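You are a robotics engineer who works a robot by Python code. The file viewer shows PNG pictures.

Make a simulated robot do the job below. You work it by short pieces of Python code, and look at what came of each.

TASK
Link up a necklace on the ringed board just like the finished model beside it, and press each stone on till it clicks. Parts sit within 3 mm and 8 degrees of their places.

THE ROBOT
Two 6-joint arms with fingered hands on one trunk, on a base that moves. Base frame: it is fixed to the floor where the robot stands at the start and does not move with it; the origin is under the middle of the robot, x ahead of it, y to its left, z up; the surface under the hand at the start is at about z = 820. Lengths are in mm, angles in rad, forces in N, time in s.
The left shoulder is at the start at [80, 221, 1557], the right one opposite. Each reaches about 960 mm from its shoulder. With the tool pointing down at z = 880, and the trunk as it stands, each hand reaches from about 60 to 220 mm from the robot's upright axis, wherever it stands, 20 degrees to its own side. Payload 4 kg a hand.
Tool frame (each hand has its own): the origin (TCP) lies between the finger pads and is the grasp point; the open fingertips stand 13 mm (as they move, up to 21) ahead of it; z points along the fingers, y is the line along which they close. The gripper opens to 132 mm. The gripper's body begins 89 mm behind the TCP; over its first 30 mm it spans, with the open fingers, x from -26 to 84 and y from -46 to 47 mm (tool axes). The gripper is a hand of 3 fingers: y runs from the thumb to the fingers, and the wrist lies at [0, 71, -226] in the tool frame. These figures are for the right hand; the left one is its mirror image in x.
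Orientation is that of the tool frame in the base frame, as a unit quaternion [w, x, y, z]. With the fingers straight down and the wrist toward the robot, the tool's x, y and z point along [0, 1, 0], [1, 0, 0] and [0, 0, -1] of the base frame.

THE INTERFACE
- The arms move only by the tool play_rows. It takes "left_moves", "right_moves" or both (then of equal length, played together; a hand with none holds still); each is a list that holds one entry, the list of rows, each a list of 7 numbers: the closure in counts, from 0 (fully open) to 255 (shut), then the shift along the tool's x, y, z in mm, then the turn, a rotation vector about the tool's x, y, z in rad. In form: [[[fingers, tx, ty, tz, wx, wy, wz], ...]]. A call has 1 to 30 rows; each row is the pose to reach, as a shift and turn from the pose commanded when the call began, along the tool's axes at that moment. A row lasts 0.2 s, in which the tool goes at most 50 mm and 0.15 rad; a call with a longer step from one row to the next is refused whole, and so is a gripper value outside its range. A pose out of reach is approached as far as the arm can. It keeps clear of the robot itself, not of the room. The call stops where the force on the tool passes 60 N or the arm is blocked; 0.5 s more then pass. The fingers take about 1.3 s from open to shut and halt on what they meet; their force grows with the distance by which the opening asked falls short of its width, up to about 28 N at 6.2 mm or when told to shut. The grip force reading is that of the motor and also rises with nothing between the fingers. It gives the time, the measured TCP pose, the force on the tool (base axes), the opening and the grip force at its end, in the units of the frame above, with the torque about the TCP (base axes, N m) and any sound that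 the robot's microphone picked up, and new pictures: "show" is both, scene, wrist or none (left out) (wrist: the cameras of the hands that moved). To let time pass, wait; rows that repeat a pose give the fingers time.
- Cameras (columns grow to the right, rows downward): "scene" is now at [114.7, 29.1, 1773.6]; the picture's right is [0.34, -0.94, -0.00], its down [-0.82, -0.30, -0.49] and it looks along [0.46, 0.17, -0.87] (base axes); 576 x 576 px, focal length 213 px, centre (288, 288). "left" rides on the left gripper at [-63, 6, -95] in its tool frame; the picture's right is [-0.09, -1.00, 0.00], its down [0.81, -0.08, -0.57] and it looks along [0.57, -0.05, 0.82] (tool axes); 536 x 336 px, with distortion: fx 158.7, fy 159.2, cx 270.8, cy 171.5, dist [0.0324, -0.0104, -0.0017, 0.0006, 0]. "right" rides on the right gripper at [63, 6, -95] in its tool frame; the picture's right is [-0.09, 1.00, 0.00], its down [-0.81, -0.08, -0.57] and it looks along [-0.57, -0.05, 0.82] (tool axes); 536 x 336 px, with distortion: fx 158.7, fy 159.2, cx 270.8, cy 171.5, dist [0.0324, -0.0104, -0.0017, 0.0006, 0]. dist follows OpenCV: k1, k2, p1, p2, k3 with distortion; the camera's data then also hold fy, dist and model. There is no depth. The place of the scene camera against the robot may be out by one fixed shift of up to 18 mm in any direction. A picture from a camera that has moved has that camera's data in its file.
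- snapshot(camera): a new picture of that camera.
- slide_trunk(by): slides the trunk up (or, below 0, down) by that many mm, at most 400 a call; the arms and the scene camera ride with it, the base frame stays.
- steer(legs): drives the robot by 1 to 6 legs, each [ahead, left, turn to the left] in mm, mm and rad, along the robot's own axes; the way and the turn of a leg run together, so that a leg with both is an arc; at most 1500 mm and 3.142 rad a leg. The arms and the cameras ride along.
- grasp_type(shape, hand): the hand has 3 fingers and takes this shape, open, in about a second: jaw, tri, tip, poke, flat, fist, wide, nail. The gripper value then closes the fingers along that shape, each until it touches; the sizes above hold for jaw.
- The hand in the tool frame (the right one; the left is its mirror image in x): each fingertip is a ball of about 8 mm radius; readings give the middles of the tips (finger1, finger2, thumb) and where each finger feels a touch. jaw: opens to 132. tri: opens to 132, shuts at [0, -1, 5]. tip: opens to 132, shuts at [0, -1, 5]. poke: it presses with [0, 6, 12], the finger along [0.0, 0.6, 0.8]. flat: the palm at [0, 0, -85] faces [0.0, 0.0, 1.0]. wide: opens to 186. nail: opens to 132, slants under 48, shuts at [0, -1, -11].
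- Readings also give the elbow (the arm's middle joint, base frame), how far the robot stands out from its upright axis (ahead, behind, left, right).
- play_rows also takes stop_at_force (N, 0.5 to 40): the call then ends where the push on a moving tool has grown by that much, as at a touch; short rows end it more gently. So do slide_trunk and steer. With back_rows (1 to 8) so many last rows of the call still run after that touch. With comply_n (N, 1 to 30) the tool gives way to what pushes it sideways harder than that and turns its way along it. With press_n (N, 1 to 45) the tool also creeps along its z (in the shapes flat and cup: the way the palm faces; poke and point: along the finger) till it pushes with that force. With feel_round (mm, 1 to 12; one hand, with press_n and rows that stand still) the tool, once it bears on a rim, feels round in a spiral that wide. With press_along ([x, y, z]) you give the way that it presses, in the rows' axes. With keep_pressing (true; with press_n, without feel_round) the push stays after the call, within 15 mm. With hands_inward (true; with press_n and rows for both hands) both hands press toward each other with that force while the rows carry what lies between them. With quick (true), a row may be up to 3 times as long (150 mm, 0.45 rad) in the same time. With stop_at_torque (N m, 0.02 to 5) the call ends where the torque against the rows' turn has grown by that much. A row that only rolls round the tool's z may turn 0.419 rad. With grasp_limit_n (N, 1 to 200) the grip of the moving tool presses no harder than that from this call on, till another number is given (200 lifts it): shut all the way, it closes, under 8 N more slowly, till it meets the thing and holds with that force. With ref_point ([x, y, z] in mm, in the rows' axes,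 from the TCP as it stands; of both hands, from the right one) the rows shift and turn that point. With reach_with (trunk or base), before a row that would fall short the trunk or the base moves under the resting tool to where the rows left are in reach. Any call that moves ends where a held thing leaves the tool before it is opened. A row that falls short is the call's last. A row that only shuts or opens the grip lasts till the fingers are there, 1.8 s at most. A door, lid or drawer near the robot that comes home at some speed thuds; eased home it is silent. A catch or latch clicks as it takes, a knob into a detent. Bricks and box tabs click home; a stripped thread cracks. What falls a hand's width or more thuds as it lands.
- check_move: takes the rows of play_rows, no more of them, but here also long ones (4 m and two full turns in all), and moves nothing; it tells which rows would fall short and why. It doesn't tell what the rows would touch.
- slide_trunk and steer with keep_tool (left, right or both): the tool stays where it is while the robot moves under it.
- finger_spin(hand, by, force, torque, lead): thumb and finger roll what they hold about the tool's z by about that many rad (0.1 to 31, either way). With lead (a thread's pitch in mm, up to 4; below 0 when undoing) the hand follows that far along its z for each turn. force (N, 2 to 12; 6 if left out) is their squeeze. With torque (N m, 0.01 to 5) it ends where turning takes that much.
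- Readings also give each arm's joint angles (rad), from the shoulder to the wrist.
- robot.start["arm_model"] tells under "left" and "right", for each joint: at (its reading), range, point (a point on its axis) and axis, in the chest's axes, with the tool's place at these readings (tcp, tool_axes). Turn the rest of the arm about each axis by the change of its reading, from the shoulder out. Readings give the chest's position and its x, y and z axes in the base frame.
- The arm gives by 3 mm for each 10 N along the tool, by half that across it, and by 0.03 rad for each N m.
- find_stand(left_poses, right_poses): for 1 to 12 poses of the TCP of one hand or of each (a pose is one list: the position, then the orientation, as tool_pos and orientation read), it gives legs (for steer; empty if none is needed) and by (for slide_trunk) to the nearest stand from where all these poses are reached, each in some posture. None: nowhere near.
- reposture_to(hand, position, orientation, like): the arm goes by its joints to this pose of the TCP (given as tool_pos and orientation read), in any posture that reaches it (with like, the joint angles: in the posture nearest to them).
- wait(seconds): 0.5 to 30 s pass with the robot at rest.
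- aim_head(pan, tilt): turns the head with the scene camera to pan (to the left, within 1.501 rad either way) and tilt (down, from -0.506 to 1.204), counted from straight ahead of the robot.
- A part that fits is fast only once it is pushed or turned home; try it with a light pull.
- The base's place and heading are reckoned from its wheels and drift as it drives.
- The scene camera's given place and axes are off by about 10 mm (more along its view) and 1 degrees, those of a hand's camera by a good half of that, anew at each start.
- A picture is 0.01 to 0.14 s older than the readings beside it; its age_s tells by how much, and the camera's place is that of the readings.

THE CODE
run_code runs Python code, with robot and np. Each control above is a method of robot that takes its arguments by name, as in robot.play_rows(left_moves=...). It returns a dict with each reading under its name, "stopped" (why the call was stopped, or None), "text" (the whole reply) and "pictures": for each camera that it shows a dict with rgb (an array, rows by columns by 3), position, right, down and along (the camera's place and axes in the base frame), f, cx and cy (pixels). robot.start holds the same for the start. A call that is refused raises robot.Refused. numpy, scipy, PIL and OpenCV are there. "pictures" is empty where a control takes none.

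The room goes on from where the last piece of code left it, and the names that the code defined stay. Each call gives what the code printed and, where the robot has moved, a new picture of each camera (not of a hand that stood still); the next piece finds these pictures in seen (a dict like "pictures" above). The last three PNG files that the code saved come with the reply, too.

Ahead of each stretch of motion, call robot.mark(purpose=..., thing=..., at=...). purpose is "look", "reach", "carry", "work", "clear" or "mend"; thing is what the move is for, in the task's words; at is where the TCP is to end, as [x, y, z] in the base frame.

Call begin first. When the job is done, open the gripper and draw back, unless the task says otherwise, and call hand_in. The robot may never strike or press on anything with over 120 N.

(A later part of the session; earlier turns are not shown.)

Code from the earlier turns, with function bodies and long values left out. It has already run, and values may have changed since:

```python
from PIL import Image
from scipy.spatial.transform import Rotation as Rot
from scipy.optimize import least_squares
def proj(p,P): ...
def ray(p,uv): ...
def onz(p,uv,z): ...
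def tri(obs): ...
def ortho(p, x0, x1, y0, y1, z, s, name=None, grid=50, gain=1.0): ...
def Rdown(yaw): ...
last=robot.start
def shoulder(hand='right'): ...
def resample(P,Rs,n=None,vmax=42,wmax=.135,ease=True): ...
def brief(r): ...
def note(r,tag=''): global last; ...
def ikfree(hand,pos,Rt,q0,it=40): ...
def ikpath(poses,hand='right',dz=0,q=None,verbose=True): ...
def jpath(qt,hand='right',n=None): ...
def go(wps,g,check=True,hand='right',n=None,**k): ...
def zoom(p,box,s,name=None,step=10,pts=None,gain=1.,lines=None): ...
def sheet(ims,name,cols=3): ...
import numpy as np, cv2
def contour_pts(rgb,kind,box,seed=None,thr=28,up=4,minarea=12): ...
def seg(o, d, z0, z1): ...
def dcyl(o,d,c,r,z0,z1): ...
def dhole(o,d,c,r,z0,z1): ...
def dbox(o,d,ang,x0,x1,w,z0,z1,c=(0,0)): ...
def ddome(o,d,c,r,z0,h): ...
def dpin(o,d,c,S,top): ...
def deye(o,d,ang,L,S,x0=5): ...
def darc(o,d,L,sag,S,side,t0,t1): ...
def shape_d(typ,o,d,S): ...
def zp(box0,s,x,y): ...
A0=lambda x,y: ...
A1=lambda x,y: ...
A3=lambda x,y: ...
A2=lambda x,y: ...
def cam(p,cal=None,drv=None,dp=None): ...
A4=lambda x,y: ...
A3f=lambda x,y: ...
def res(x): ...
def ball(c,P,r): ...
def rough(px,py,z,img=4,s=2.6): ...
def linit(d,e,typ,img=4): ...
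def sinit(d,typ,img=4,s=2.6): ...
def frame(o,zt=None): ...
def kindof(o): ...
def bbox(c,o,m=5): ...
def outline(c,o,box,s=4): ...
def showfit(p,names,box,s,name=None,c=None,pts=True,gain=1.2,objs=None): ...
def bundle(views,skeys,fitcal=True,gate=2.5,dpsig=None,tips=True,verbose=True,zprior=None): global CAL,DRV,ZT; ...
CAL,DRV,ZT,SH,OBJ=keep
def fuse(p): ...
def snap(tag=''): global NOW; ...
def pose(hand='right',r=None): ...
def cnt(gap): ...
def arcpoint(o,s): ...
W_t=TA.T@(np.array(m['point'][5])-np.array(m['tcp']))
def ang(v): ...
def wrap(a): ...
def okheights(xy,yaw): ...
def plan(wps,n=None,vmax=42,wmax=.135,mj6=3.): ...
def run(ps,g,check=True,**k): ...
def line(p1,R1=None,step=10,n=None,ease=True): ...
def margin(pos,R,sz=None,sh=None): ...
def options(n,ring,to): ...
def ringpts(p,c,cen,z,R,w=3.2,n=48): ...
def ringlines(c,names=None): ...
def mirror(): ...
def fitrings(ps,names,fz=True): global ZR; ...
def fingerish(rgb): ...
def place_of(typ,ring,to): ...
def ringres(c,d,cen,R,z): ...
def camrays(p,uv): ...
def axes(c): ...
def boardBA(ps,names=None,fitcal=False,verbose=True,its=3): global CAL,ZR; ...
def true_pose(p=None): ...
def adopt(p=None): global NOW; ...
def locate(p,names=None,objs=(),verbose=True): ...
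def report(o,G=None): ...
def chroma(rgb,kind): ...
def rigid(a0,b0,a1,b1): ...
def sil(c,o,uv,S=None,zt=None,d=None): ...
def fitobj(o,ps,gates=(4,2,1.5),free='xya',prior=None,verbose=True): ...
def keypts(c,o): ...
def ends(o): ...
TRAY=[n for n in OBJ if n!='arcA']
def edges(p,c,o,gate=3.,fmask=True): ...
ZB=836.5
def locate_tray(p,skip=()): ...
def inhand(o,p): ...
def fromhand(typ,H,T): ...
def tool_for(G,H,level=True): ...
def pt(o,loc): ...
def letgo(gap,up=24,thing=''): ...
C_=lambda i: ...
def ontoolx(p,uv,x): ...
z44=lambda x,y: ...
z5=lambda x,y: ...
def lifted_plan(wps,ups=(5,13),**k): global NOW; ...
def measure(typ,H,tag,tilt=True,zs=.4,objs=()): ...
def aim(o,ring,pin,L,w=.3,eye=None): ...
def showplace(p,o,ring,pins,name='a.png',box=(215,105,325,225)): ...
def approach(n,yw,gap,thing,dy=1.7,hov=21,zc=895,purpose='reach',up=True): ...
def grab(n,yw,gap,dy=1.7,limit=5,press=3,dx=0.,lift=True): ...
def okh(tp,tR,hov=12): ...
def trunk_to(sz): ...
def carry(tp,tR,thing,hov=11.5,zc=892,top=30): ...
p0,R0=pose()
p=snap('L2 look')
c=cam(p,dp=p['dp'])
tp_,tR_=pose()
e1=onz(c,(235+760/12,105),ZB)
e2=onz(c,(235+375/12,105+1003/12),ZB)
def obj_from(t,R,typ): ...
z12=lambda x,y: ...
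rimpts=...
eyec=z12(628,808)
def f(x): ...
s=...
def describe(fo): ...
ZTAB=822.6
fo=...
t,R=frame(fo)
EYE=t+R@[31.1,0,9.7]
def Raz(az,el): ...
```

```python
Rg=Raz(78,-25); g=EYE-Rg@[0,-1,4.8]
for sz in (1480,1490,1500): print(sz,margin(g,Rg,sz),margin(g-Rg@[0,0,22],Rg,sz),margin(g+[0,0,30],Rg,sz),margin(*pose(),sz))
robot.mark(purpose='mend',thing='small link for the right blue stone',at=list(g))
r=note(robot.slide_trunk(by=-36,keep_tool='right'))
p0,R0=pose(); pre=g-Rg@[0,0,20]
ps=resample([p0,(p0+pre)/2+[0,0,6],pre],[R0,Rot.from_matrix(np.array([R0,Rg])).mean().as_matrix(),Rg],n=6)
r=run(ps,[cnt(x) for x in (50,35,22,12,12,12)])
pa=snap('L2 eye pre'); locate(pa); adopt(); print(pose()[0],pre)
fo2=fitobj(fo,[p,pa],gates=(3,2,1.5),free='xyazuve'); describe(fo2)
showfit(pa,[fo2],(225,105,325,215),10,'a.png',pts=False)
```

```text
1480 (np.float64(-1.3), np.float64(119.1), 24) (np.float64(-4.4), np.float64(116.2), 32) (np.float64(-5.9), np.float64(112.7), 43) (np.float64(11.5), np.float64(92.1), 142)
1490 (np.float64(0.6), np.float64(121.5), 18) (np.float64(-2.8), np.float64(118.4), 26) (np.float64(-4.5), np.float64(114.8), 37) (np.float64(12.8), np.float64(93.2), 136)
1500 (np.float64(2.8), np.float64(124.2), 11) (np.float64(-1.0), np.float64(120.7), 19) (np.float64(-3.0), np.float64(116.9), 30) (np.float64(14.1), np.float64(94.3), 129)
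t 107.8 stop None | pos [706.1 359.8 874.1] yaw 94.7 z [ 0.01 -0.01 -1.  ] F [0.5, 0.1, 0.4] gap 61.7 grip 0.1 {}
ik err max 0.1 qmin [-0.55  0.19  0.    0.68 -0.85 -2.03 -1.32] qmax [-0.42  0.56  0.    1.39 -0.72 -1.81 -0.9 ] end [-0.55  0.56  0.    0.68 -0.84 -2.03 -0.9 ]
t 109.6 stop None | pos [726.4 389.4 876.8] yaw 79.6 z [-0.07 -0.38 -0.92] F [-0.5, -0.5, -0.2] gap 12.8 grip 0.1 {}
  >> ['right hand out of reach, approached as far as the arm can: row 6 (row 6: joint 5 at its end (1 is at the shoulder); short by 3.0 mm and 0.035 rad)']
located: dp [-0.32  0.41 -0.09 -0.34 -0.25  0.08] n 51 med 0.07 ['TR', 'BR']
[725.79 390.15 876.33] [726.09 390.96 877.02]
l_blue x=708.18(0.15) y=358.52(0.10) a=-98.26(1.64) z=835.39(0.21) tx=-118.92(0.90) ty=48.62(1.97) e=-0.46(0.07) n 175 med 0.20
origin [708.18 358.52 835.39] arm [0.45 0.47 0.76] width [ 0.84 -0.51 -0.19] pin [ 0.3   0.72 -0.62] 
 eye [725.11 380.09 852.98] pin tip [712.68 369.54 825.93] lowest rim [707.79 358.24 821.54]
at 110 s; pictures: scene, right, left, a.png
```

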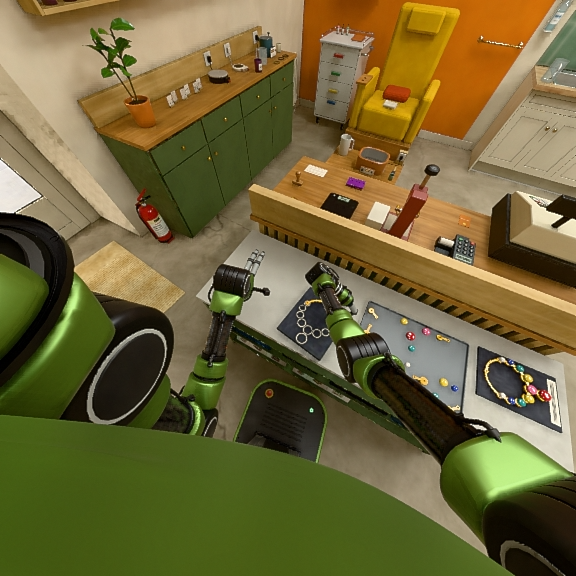

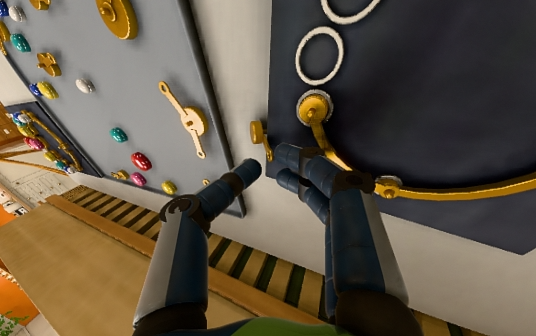

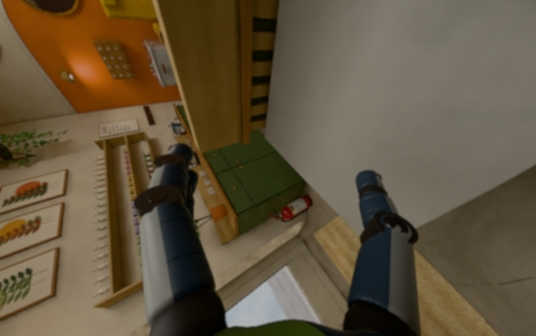

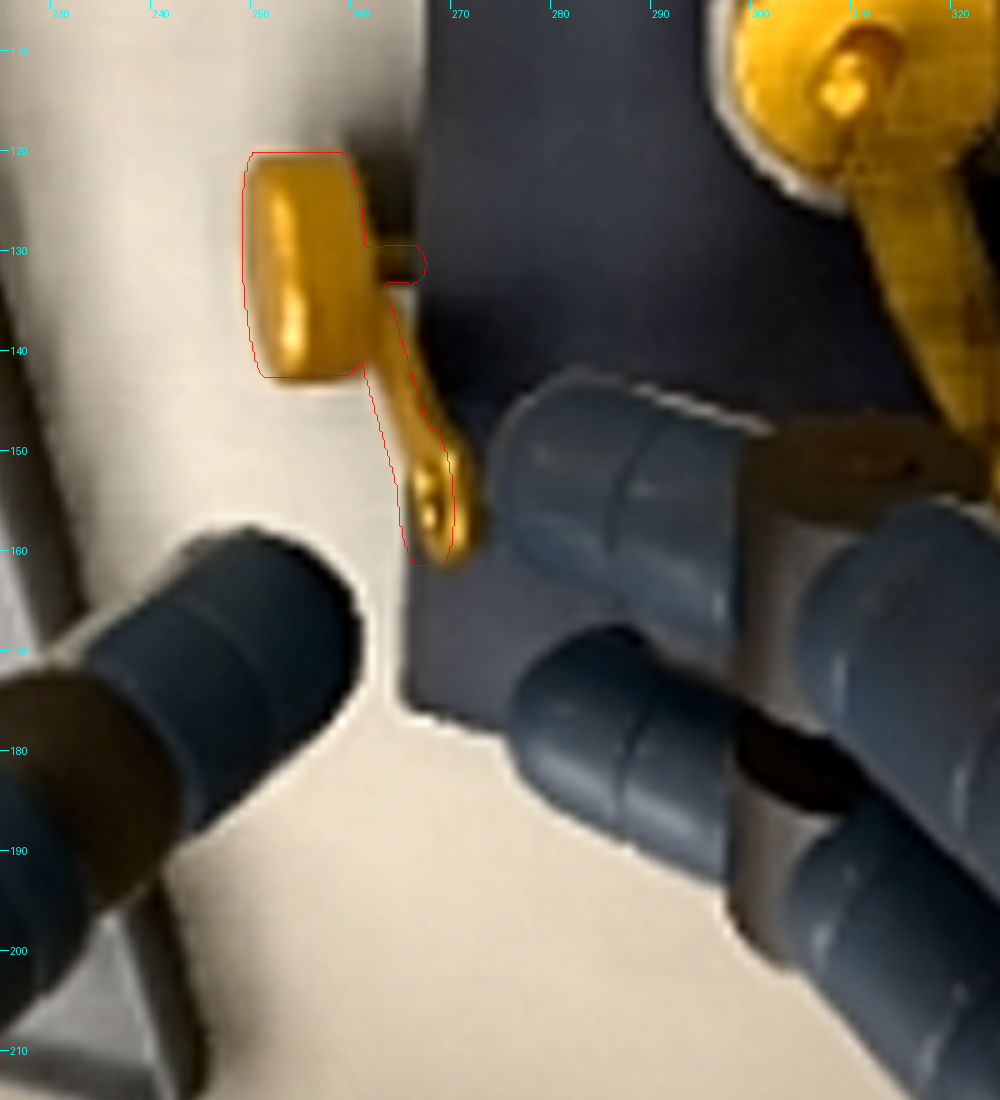

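```python
EYE,e=tri([(cam(p,dp=p['dp']),eyec),(cam(pa,dp=pa['dp']),(269,155.5))]); print(EYE,e)
Rg=Raz(80,-23); g=EYE-Rg@[0,.5,4.8]; print(g,margin(g,Rg))
r=run(line(g,Rg,step=8),cnt(13))
pb=snap('L2 eye in'); locate(pb); adopt(); tp_,tR_=pose(); print('eye in tool',tR_.T@(EYE-tp_))
cb=cam(pb,dp=pb['dp'])
zoom(pb,(225,105,325,215),10,'a.png',pts=proj(cb,[EYE,tp_+tR_@[0,.5,4.8]]),gain=1.2)
```

```text
[726.56 380.42 850.71] [array([-0.1,  0.5]), array([ 0.1, -0.5])]
[726.8  381.81 855.32] (np.float64(4.0), np.float64(121.2), 17)
ik err max 0.2 qmin [-0.54  0.51  0.    0.67 -0.85 -2.   -0.94] qmax [-0.53  0.54  0.    0.76 -0.84 -1.94 -0.89] end [-0.53  0.54  0.    0.67 -0.84 -1.94 -0.89]
t 111.1 stop None | pos [728.7 381.2 854.6] yaw 79.7 z [-0.07 -0.38 -0.92] F [-0.2, -0.2, 0.7] gap 13.2 grip 0.0 {}
located: dp [-0.41  0.14  0.32 -0.05 -0.27  0.03] n 36 med 0.06 ['BR']
eye in tool [1.99 0.05 4.54]
at 111 s; pictures: scene, right, a.png
```

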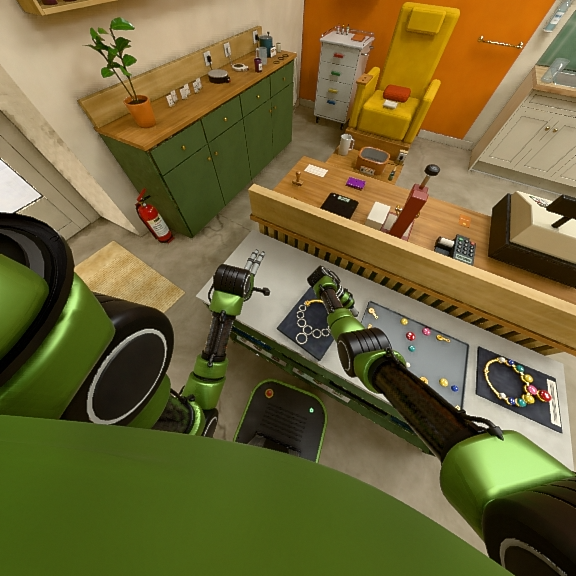

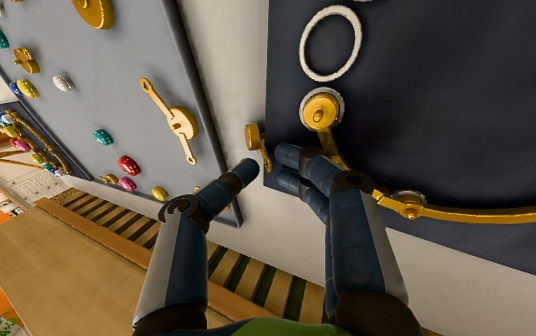

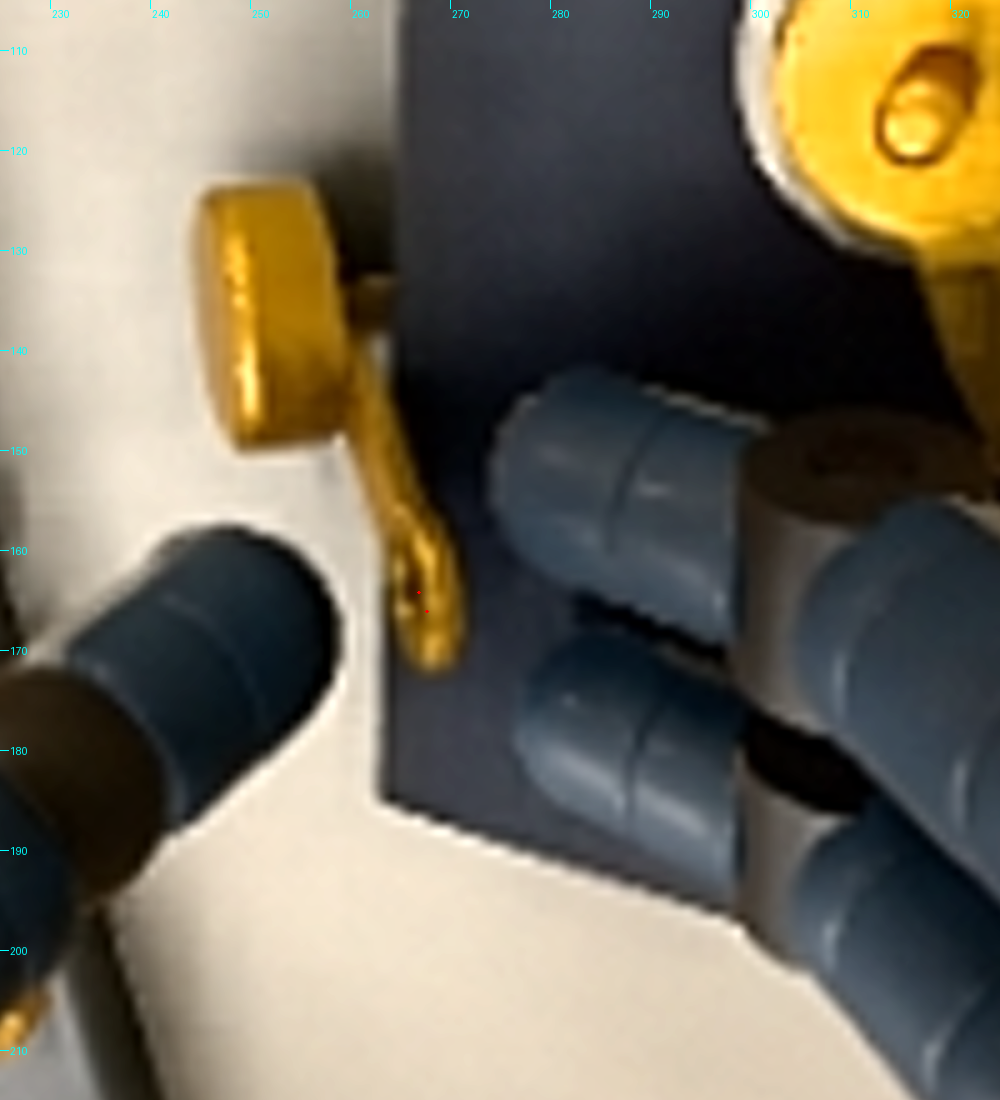

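```python
p0,R0=pose(); p1=p0+R0@[2.2,0,0]
r=run([(p1,R0)]*2+[(p1,R0)]*3,[cnt(13)]*2+[255]*3,check=False,grasp_limit_n=6); print(r['right_fingertips'])
pc=snap('L2 eye shut')
if r['right_grasp_force']>4:
    p0,R0=pose(); R1=Raz(84,-17)
    r=run(resample([p0,p0+[0,-1,5],p0+[-2,-5,20]],[R0,R0,R1],n=4),255); print(r['right_fingertips'])
pd=snap('L2 eye lifted')
sheet([zoom(q,(225,105,325,215),7,gain=1.2) for q in (pc,pd)],'a.png')
```

```text
t 113.3 stop None | pos [726.2 383.3 855.5] yaw 79.8 z [-0.07 -0.38 -0.92] F [0.6, 1.1, -0.7] gap 0.0 grip 5.5 {}
[[11.7, 3.2, 3.9], [-11.1, 4.3, 4.2], [-0.8, -2.1, 2.2]]
ik err max 0.1 qmin [-0.52  0.38  0.    0.76 -0.85 -1.96 -1.09] qmax [-0.5   0.5   0.    1.03 -0.84 -1.95 -0.94] end [-0.5   0.38  0.    1.03 -0.85 -1.95 -1.09]
t 114.6 stop None | pos [723.3 376.8 875. ] yaw 84.0 z [-0.04 -0.3  -0.95] F [0.1, -0.7, 0.1] gap 0.0 grip 5.6 {}
[[12.0, 1.8, 3.5], [-11.1, 4.3, 4.2], [0.0, -1.9, 3.6]]
at 115 s; pictures: scene, right, a.png
```

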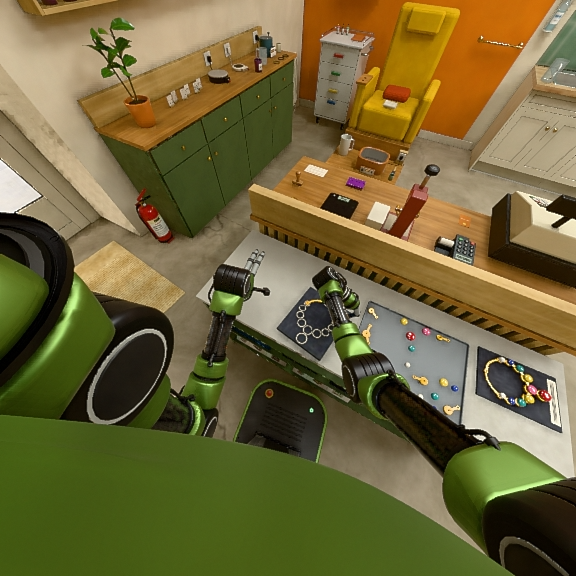

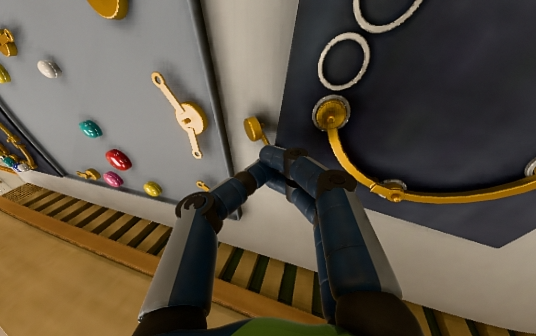

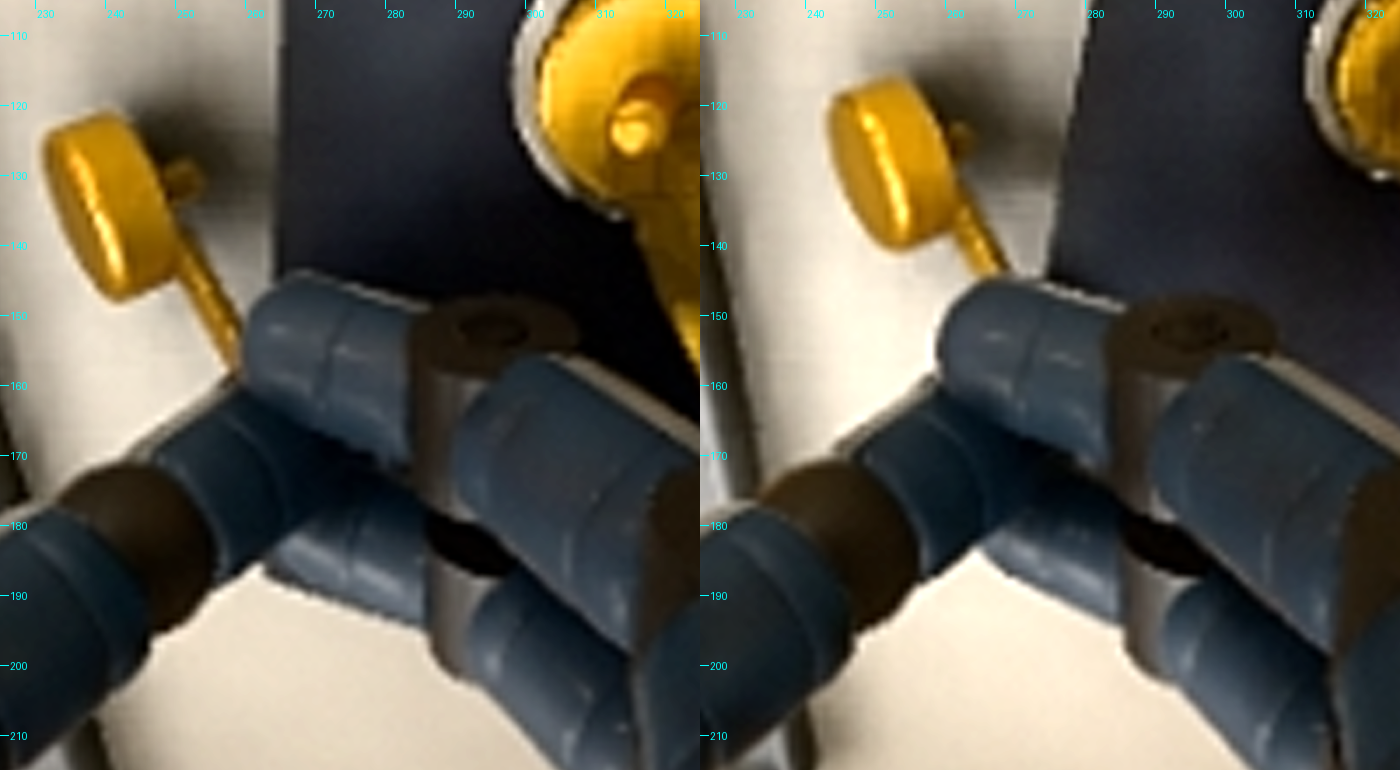

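```python
p0,R0=pose()
r=run([(p0,R0)]*2,cnt(40),check=False)
pe=snap('L2 look2'); locate(pe); locate(pd); locate(pc); adopt(pe)
t,R=frame(fo); R1=Rot.from_rotvec(np.array([-.94,.33,0])*np.radians(12)).as_matrix()@R
f3=obj_from(t+[-3,-8,-1],R1,'l_blue'); f3['e']=-.3
f3=fitobj(f3,[pe,pc],gates=(10,5,2.5,1.5),free='xyazuv'); describe(f3)
showfit(pe,[f3],(225,100,315,190),11,'a.png',pts=False)
```

```text
t 116.0 stop None | pos [723.2 376.9 875.2] yaw 84.0 z [-0.04 -0.3  -0.95] F [-1.1, 0.8, -0.1] gap 38.8 grip 0.0 {}
located: dp [-0.16  0.31  0.07 -0.24 -0.11 -0.05] n 56 med 0.08 ['TR', 'BR']
located: dp [-0.16  0.33  0.11 -0.26 -0.11 -0.01] n 56 med 0.08 ['TR', 'BR']
located: dp [-0.28 -0.09  0.38  0.1  -0.18  0.02] n 40 med 0.08 ['BR']
l_blue x=704.29(0.13) y=349.64(0.23) a=-34.33(1.96) z=835.69(0.29) tx=-143.40(0.27) ty=-0.50(1.48) n 212 med 0.28
origin [704.29 349.64 835.69] arm [0.82 0.46 0.34] width [ 0.57 -0.66 -0.49] pin [-0.   0.6 -0.8] 
 eye [729.84 369.67 838.41] pin tip [704.25 358.71 823.49] lowest rim [703.87 345.69 822.41]
at 116 s; pictures: scene, right, a.png
```

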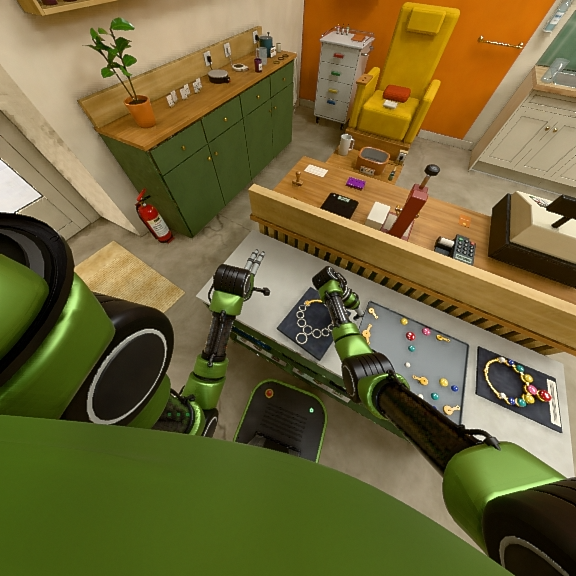

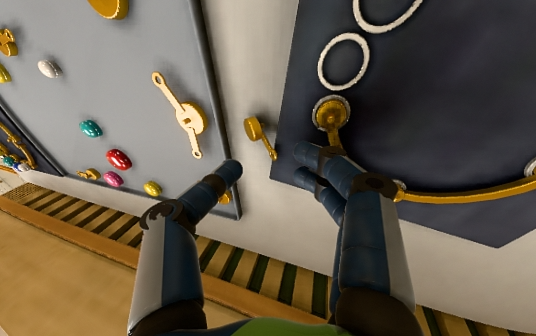

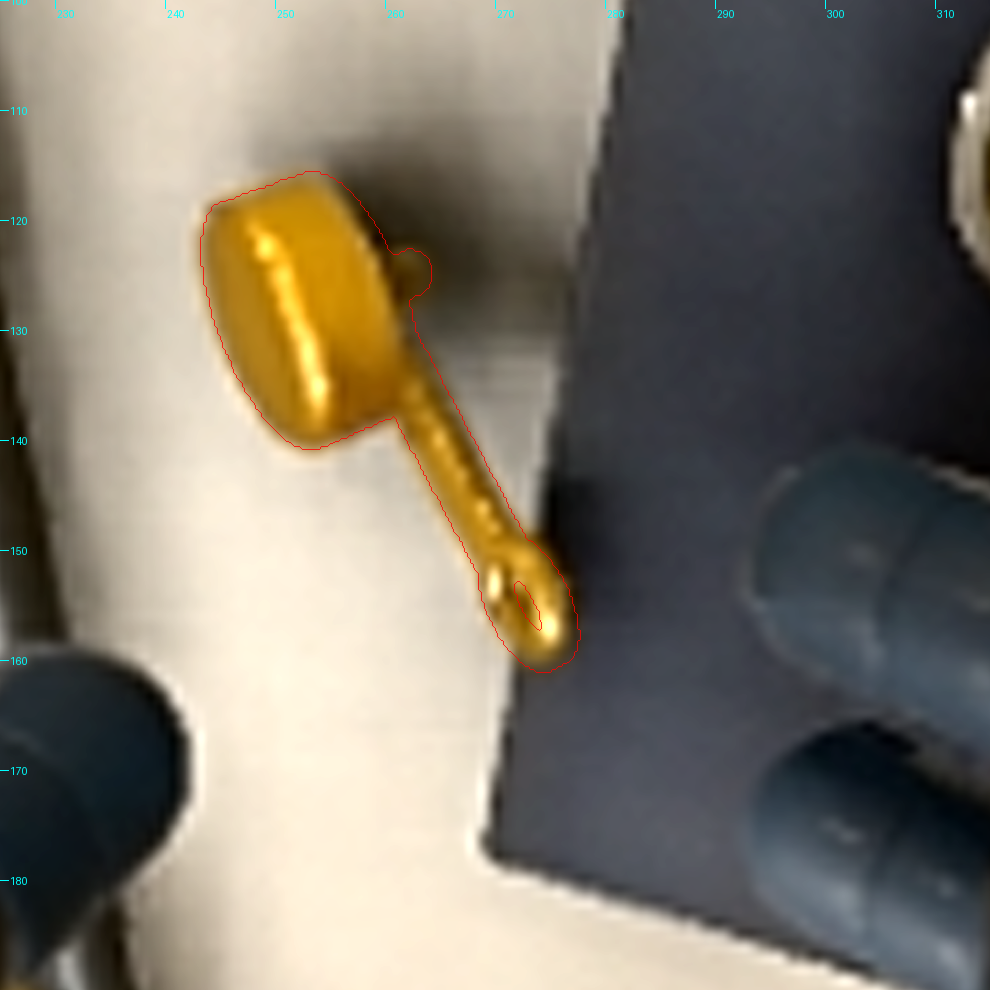

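```python
t,R=frame(f3); DC=t+R@[0,0,4.15]; print(DC)
Rg=Rdown(np.radians(178)); g=np.r_[DC[:2],ZTAB+14.2]-Rg@[0,1.5,0]; print(margin(g,Rg),margin(g+[0,0,25],Rg))
robot.mark(purpose='mend',thing='small link for the right blue stone',at=list(g))
p0,R0=pose()
r=run(plan([((p0+g)/2*[1,1,0]+[0,0,882],130),(g+[0,0,32],178)]),cnt(33))
pf=snap('L2 rim hover'); locate(pf); adopt(); print(pose()[0])
f4=fitobj(f3,[pe,pf],gates=(4,2.5,1.5),free='xyazuve'); describe(f4)
showfit(pf,[f4],(215,105,325,205),9,'a.png',pts=False)
```

```text
[704.28 352.12 832.36]
(np.float64(66.4), np.float64(12.2), 161) (np.float64(62.2), np.float64(11.0), 181)
ik err max 0.0 qmin [-0.51 -0.07  0.    1.1  -0.87 -1.92 -2.82] qmax [-0.24  0.34  0.    1.68 -0.2  -0.94 -1.16] end [-0.24 -0.07  0.    1.68 -0.2  -0.94 -2.82]
t 119.3 stop None | pos [705.9 350.4 868.6] yaw 178.1 z [ 0.01 -0.   -1.  ] F [-0.6, 0.5, -0.1] gap 31.4 grip 0.1 {}
located: dp [ 0.14  0.73  0.34 -0.1  -0.05  1.08] n 124 med 0.09 ['BL', 'TL', 'YL', 'P', 'YR', 'TR', 'BR']
[706.87 351.36 868.89]
l_blue x=705.18(0.11) y=347.74(0.09) a=-40.95(1.47) z=833.75(0.15) tx=-138.20(0.40) ty=-2.61(1.57) e=-0.09(0.08) n 216 med 0.26
origin [705.18 347.74 833.75] arm [0.73 0.51 0.45] width [ 0.68 -0.54 -0.49] pin [-0.01  0.67 -0.75] 
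 eye [727.86 370.16 840.39] pin tip [704.99 357.86 822.41] lowest rim [705.27 344.99 820.16]
at 119 s; pictures: scene, right, a.png
```

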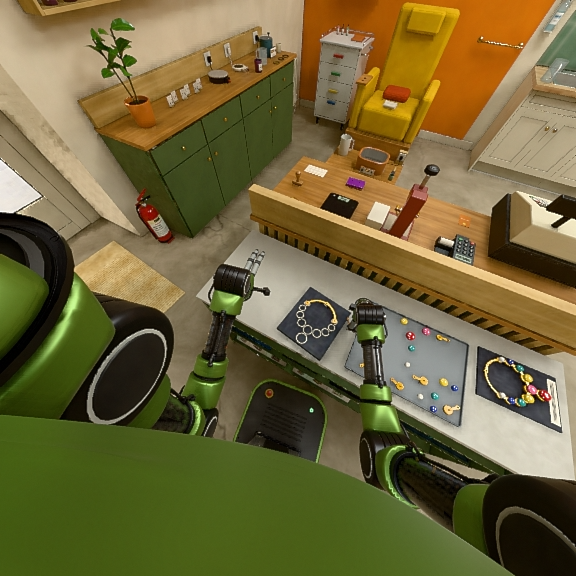

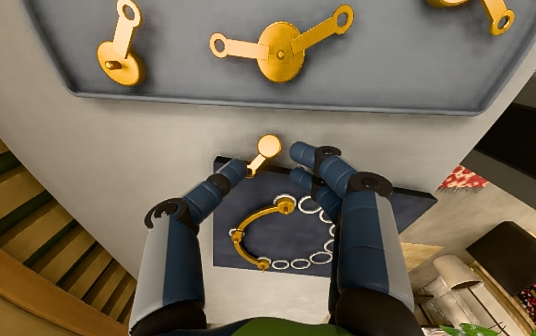

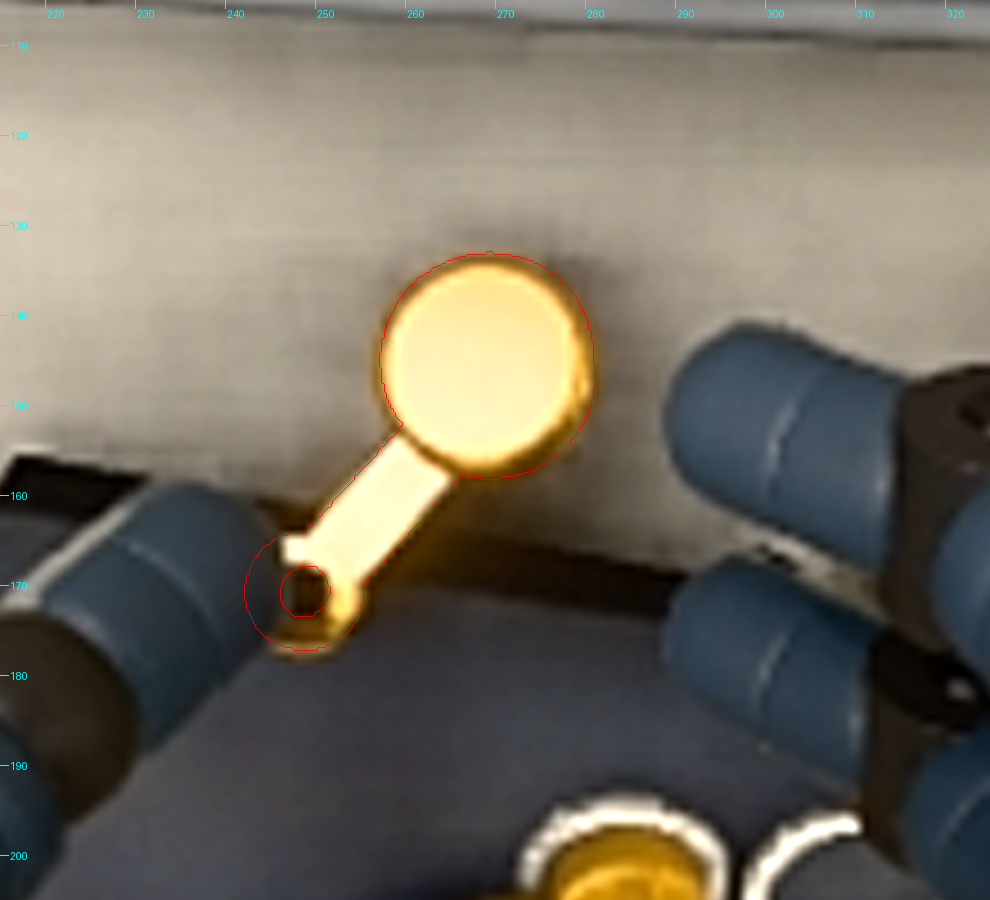

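```python
import time, inspect
print(pose())
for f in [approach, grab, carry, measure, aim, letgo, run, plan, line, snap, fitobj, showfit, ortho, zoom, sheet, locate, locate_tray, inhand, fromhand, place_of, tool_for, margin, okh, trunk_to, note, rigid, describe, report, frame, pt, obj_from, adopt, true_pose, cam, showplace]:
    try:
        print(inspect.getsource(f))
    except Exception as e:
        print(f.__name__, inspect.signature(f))
print(f4)
print(OBJ.keys()); print(TRAY)
```

```text
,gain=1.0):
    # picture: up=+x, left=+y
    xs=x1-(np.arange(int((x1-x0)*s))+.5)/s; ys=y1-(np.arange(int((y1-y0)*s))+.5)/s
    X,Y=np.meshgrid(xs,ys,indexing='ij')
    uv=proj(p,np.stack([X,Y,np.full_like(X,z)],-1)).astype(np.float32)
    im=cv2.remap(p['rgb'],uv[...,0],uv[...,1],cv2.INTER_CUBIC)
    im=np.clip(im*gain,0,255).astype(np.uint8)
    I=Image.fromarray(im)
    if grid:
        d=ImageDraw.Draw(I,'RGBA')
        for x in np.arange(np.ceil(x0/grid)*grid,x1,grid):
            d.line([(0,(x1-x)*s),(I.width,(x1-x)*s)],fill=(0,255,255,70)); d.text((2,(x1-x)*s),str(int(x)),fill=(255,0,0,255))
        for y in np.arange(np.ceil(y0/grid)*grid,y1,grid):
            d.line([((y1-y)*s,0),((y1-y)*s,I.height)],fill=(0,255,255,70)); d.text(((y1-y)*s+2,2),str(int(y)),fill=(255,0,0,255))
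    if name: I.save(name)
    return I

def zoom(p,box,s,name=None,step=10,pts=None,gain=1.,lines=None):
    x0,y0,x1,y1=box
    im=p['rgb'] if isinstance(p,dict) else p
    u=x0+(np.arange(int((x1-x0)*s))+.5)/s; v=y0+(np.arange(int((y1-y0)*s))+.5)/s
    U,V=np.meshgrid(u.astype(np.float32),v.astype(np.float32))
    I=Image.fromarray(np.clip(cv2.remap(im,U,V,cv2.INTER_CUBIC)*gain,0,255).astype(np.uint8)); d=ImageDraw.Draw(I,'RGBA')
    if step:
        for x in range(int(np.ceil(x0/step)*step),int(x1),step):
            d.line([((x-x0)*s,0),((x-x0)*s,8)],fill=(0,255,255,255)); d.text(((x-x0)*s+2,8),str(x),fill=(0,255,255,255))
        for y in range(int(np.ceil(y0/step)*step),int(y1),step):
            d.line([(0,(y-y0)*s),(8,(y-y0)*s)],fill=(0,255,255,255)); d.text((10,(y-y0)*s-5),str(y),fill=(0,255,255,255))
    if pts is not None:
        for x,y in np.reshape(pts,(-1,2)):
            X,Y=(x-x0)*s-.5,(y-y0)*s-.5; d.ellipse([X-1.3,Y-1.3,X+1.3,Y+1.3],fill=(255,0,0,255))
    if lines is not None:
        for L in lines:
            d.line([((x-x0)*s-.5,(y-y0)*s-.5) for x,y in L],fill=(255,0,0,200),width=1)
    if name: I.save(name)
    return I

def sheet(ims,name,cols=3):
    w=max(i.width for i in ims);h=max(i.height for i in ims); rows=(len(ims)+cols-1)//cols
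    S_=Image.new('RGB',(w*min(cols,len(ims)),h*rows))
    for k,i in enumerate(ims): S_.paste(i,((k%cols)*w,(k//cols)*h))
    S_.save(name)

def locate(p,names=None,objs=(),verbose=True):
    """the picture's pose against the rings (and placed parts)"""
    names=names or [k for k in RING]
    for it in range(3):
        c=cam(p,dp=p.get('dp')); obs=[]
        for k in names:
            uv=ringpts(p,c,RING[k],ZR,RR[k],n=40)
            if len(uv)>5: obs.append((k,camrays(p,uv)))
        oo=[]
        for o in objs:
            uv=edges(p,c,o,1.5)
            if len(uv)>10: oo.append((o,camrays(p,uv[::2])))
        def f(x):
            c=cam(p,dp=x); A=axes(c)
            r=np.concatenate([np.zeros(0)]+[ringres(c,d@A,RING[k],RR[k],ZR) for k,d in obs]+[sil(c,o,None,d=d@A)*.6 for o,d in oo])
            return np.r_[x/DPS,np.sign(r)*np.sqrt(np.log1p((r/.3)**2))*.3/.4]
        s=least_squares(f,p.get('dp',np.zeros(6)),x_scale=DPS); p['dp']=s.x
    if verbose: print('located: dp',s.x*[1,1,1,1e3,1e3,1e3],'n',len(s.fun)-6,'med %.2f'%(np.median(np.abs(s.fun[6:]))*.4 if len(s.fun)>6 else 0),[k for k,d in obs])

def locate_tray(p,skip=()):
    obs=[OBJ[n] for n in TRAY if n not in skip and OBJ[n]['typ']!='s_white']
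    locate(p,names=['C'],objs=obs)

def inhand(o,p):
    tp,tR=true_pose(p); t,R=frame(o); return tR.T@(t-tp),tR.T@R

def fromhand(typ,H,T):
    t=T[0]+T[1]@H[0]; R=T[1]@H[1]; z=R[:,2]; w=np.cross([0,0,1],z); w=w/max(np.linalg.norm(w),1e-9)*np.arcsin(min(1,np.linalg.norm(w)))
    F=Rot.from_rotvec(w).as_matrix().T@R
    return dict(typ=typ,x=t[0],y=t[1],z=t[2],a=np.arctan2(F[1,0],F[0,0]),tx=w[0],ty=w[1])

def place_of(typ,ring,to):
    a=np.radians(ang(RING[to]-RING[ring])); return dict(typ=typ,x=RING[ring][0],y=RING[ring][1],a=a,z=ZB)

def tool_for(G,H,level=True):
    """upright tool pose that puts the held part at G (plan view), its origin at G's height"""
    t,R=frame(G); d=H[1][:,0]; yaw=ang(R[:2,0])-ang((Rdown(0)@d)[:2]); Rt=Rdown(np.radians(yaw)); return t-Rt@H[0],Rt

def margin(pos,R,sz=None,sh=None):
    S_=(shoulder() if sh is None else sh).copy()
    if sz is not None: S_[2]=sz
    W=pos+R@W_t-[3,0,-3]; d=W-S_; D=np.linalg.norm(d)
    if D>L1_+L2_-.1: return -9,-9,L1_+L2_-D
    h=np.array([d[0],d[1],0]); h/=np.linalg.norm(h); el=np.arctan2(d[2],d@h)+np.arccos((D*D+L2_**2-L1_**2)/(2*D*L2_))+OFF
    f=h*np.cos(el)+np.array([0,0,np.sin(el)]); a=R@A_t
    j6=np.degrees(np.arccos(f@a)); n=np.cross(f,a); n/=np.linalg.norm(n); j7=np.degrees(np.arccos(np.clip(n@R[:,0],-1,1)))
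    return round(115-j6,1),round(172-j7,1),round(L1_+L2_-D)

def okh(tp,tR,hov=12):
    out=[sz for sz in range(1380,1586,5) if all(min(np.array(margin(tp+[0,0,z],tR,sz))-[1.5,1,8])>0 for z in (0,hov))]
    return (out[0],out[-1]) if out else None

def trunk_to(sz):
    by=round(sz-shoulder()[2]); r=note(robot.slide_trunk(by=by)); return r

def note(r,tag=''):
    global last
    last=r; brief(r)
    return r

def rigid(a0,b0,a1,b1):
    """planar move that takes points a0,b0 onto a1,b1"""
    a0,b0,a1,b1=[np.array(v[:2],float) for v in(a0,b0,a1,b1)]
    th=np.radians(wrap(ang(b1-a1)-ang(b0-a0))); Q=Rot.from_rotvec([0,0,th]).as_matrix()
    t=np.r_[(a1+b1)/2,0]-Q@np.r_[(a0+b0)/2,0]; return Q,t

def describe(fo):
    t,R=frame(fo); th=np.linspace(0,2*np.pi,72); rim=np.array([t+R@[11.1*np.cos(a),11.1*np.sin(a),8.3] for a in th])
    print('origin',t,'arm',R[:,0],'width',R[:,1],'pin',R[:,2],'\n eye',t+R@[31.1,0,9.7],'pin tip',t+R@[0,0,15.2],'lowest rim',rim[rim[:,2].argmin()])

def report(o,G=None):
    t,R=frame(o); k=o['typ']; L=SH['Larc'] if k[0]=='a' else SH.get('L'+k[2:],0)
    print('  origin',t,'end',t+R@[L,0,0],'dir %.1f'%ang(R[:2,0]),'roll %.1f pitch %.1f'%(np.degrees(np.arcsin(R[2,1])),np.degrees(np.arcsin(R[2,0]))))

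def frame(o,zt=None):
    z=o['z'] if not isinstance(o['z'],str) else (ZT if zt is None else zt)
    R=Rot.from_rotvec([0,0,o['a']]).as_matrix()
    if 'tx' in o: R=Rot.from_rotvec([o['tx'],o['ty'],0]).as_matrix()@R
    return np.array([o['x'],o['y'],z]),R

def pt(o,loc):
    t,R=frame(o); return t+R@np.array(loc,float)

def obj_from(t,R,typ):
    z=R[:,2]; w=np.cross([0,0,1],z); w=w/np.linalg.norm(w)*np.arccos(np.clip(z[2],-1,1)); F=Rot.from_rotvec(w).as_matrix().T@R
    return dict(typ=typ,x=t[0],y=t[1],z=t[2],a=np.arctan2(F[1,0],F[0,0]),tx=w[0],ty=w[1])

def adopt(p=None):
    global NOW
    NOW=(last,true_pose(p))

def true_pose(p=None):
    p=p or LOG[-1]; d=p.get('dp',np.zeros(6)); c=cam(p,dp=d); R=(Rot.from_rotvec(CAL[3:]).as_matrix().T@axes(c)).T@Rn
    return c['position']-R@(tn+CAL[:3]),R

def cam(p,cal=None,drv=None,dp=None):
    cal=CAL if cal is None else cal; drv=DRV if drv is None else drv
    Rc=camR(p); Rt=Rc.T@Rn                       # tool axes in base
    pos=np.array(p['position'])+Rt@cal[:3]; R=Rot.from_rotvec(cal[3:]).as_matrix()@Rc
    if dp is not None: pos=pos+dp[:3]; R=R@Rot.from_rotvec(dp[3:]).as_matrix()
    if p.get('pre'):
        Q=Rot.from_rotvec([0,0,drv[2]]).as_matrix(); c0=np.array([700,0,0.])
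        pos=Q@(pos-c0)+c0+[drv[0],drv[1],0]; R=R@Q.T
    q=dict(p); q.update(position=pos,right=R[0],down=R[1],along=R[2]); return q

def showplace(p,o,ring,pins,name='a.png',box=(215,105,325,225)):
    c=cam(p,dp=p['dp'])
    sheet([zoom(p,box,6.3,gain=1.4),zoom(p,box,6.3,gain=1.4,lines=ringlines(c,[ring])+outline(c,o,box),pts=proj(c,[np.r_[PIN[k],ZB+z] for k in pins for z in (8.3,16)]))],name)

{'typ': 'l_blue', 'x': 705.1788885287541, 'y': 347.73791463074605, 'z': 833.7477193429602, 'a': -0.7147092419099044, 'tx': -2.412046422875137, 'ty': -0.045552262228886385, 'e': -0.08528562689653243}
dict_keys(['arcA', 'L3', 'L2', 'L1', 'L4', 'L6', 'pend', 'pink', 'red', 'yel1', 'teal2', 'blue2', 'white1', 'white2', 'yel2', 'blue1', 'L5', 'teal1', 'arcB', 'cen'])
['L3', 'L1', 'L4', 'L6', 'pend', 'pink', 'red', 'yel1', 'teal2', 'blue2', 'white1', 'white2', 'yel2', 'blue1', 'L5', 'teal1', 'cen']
at 119 s; pictures: none, as the robot has not moved
```

```python
print(pose())
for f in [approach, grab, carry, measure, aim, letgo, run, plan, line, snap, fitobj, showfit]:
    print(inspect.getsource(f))
```

```text
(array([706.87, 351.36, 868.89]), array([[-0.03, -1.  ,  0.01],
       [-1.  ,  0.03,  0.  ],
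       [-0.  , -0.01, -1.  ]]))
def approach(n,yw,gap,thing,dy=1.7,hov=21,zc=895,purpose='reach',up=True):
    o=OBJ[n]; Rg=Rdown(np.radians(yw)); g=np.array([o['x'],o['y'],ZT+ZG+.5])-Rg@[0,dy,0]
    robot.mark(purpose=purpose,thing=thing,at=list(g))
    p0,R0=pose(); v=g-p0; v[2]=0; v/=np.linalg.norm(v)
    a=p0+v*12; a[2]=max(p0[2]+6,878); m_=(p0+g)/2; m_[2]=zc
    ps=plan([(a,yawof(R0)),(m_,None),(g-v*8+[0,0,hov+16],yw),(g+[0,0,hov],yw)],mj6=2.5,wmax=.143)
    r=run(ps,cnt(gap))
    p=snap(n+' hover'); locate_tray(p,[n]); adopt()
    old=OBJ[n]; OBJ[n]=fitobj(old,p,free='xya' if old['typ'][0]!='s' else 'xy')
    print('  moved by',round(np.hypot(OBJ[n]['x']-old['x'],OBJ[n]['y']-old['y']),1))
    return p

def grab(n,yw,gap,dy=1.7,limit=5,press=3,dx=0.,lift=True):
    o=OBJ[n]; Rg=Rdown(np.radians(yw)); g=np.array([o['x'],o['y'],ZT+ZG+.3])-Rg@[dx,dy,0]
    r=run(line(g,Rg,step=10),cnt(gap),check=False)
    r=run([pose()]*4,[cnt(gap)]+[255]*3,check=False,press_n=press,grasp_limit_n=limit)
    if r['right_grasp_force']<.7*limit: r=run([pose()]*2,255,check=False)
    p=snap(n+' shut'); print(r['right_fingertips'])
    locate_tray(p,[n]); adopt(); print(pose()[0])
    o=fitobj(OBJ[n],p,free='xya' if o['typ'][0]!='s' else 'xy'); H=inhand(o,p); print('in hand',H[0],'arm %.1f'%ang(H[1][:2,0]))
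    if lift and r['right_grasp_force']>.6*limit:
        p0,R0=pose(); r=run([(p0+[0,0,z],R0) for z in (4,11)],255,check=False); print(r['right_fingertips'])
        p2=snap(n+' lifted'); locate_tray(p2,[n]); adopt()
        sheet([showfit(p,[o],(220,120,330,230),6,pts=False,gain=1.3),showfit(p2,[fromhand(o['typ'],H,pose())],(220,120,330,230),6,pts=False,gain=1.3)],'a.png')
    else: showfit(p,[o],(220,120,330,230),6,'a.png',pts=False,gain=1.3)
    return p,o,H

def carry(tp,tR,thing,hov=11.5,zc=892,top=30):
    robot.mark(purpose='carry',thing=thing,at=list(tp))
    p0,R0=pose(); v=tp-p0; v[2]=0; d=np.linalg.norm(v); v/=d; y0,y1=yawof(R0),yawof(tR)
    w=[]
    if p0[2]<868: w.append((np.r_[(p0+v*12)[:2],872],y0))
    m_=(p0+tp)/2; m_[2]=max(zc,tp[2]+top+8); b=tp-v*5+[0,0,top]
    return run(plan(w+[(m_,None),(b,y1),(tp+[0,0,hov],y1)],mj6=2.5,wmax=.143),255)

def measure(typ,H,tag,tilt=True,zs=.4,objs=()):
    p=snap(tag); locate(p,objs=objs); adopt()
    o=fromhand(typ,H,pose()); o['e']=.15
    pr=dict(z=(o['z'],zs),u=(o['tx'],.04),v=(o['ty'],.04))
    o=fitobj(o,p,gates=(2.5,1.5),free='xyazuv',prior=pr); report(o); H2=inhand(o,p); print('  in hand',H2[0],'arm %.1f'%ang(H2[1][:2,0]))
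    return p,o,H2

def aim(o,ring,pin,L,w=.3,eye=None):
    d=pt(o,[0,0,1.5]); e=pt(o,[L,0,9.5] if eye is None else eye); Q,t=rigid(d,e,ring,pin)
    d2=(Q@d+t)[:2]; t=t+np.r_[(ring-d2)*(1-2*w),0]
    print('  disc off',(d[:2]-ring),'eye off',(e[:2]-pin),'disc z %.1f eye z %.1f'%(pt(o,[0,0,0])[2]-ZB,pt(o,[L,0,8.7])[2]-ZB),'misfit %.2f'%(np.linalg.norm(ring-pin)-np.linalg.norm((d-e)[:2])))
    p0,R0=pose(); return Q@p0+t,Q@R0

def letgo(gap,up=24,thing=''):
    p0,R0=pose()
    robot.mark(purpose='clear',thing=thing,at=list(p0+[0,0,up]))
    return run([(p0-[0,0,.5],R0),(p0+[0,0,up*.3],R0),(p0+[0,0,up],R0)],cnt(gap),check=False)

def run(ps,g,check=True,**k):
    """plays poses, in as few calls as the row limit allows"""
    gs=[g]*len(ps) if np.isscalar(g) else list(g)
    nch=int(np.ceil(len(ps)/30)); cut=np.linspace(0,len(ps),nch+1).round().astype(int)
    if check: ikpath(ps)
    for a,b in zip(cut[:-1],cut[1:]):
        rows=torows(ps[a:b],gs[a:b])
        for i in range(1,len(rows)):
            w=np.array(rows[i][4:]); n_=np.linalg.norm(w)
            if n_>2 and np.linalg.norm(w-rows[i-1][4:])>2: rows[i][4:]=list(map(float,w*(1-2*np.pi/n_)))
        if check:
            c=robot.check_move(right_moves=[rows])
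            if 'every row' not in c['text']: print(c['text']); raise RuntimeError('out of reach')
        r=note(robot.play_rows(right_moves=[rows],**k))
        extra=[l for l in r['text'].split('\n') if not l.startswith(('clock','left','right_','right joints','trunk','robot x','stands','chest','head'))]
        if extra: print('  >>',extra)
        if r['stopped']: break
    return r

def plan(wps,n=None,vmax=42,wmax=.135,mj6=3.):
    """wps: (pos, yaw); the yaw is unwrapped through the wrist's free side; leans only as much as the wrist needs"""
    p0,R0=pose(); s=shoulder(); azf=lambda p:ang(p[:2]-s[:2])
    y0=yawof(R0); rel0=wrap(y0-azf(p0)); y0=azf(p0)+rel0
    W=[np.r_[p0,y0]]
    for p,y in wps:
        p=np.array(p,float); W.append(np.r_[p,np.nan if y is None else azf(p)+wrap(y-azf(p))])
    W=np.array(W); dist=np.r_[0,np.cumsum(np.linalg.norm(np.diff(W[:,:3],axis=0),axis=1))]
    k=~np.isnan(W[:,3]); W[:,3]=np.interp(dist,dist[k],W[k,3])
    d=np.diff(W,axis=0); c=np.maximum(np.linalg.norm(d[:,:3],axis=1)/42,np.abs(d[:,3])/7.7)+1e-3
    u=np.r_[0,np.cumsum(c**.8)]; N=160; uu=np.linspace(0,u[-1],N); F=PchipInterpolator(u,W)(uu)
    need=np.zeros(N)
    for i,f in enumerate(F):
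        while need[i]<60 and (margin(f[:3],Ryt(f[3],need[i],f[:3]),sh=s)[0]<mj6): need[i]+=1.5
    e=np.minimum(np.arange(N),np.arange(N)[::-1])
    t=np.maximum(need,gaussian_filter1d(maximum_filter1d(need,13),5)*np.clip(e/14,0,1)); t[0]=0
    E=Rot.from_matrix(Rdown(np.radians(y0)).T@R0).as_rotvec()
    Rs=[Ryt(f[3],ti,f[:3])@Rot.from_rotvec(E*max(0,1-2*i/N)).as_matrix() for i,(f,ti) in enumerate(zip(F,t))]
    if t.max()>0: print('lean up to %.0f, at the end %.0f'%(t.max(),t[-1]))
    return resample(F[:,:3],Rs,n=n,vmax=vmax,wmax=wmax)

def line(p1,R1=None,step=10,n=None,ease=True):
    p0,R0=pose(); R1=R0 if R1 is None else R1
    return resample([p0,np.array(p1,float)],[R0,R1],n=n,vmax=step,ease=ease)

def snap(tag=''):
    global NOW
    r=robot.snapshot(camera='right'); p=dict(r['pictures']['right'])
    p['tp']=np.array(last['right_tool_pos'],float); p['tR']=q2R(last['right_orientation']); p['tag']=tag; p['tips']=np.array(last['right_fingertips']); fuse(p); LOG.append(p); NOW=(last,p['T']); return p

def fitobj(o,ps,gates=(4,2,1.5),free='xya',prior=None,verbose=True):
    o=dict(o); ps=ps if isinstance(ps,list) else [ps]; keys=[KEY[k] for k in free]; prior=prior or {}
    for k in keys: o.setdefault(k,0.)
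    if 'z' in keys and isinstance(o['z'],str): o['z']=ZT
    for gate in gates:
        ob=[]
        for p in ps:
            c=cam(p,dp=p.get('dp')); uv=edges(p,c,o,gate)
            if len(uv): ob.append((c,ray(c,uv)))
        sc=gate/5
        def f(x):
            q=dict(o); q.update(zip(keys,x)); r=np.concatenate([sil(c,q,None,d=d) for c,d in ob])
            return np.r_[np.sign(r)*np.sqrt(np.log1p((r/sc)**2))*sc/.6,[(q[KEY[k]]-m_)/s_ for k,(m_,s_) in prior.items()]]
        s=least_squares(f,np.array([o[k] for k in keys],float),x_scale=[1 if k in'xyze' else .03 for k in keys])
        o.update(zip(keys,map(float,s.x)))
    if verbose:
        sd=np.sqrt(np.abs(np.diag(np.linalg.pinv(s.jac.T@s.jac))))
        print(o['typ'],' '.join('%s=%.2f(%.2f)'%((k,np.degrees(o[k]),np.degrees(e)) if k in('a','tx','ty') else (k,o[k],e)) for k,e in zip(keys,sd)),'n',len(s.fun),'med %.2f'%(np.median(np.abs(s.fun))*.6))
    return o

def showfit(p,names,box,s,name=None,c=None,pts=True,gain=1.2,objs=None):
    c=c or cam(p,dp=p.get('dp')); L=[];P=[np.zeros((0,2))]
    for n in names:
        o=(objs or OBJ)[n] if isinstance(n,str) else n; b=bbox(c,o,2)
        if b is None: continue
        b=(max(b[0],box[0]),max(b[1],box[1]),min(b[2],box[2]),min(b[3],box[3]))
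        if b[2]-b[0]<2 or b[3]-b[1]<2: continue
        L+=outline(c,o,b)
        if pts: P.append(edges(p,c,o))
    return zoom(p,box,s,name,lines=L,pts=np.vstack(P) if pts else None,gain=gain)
at 119 s; pictures: none, as the robot has not moved
```

```python
p=snap('ctx'); 
Image.fromarray(p['rgb']).resize((1072,672),Image.BICUBIC).save('a.png')
s=robot.snapshot(camera='scene'); 
Image.fromarray(s['pictures']['scene']['rgb']).resize((1152,1152),Image.BICUBIC).save('b.png')
```

```text
at 119 s; pictures: a.png, b.png
```

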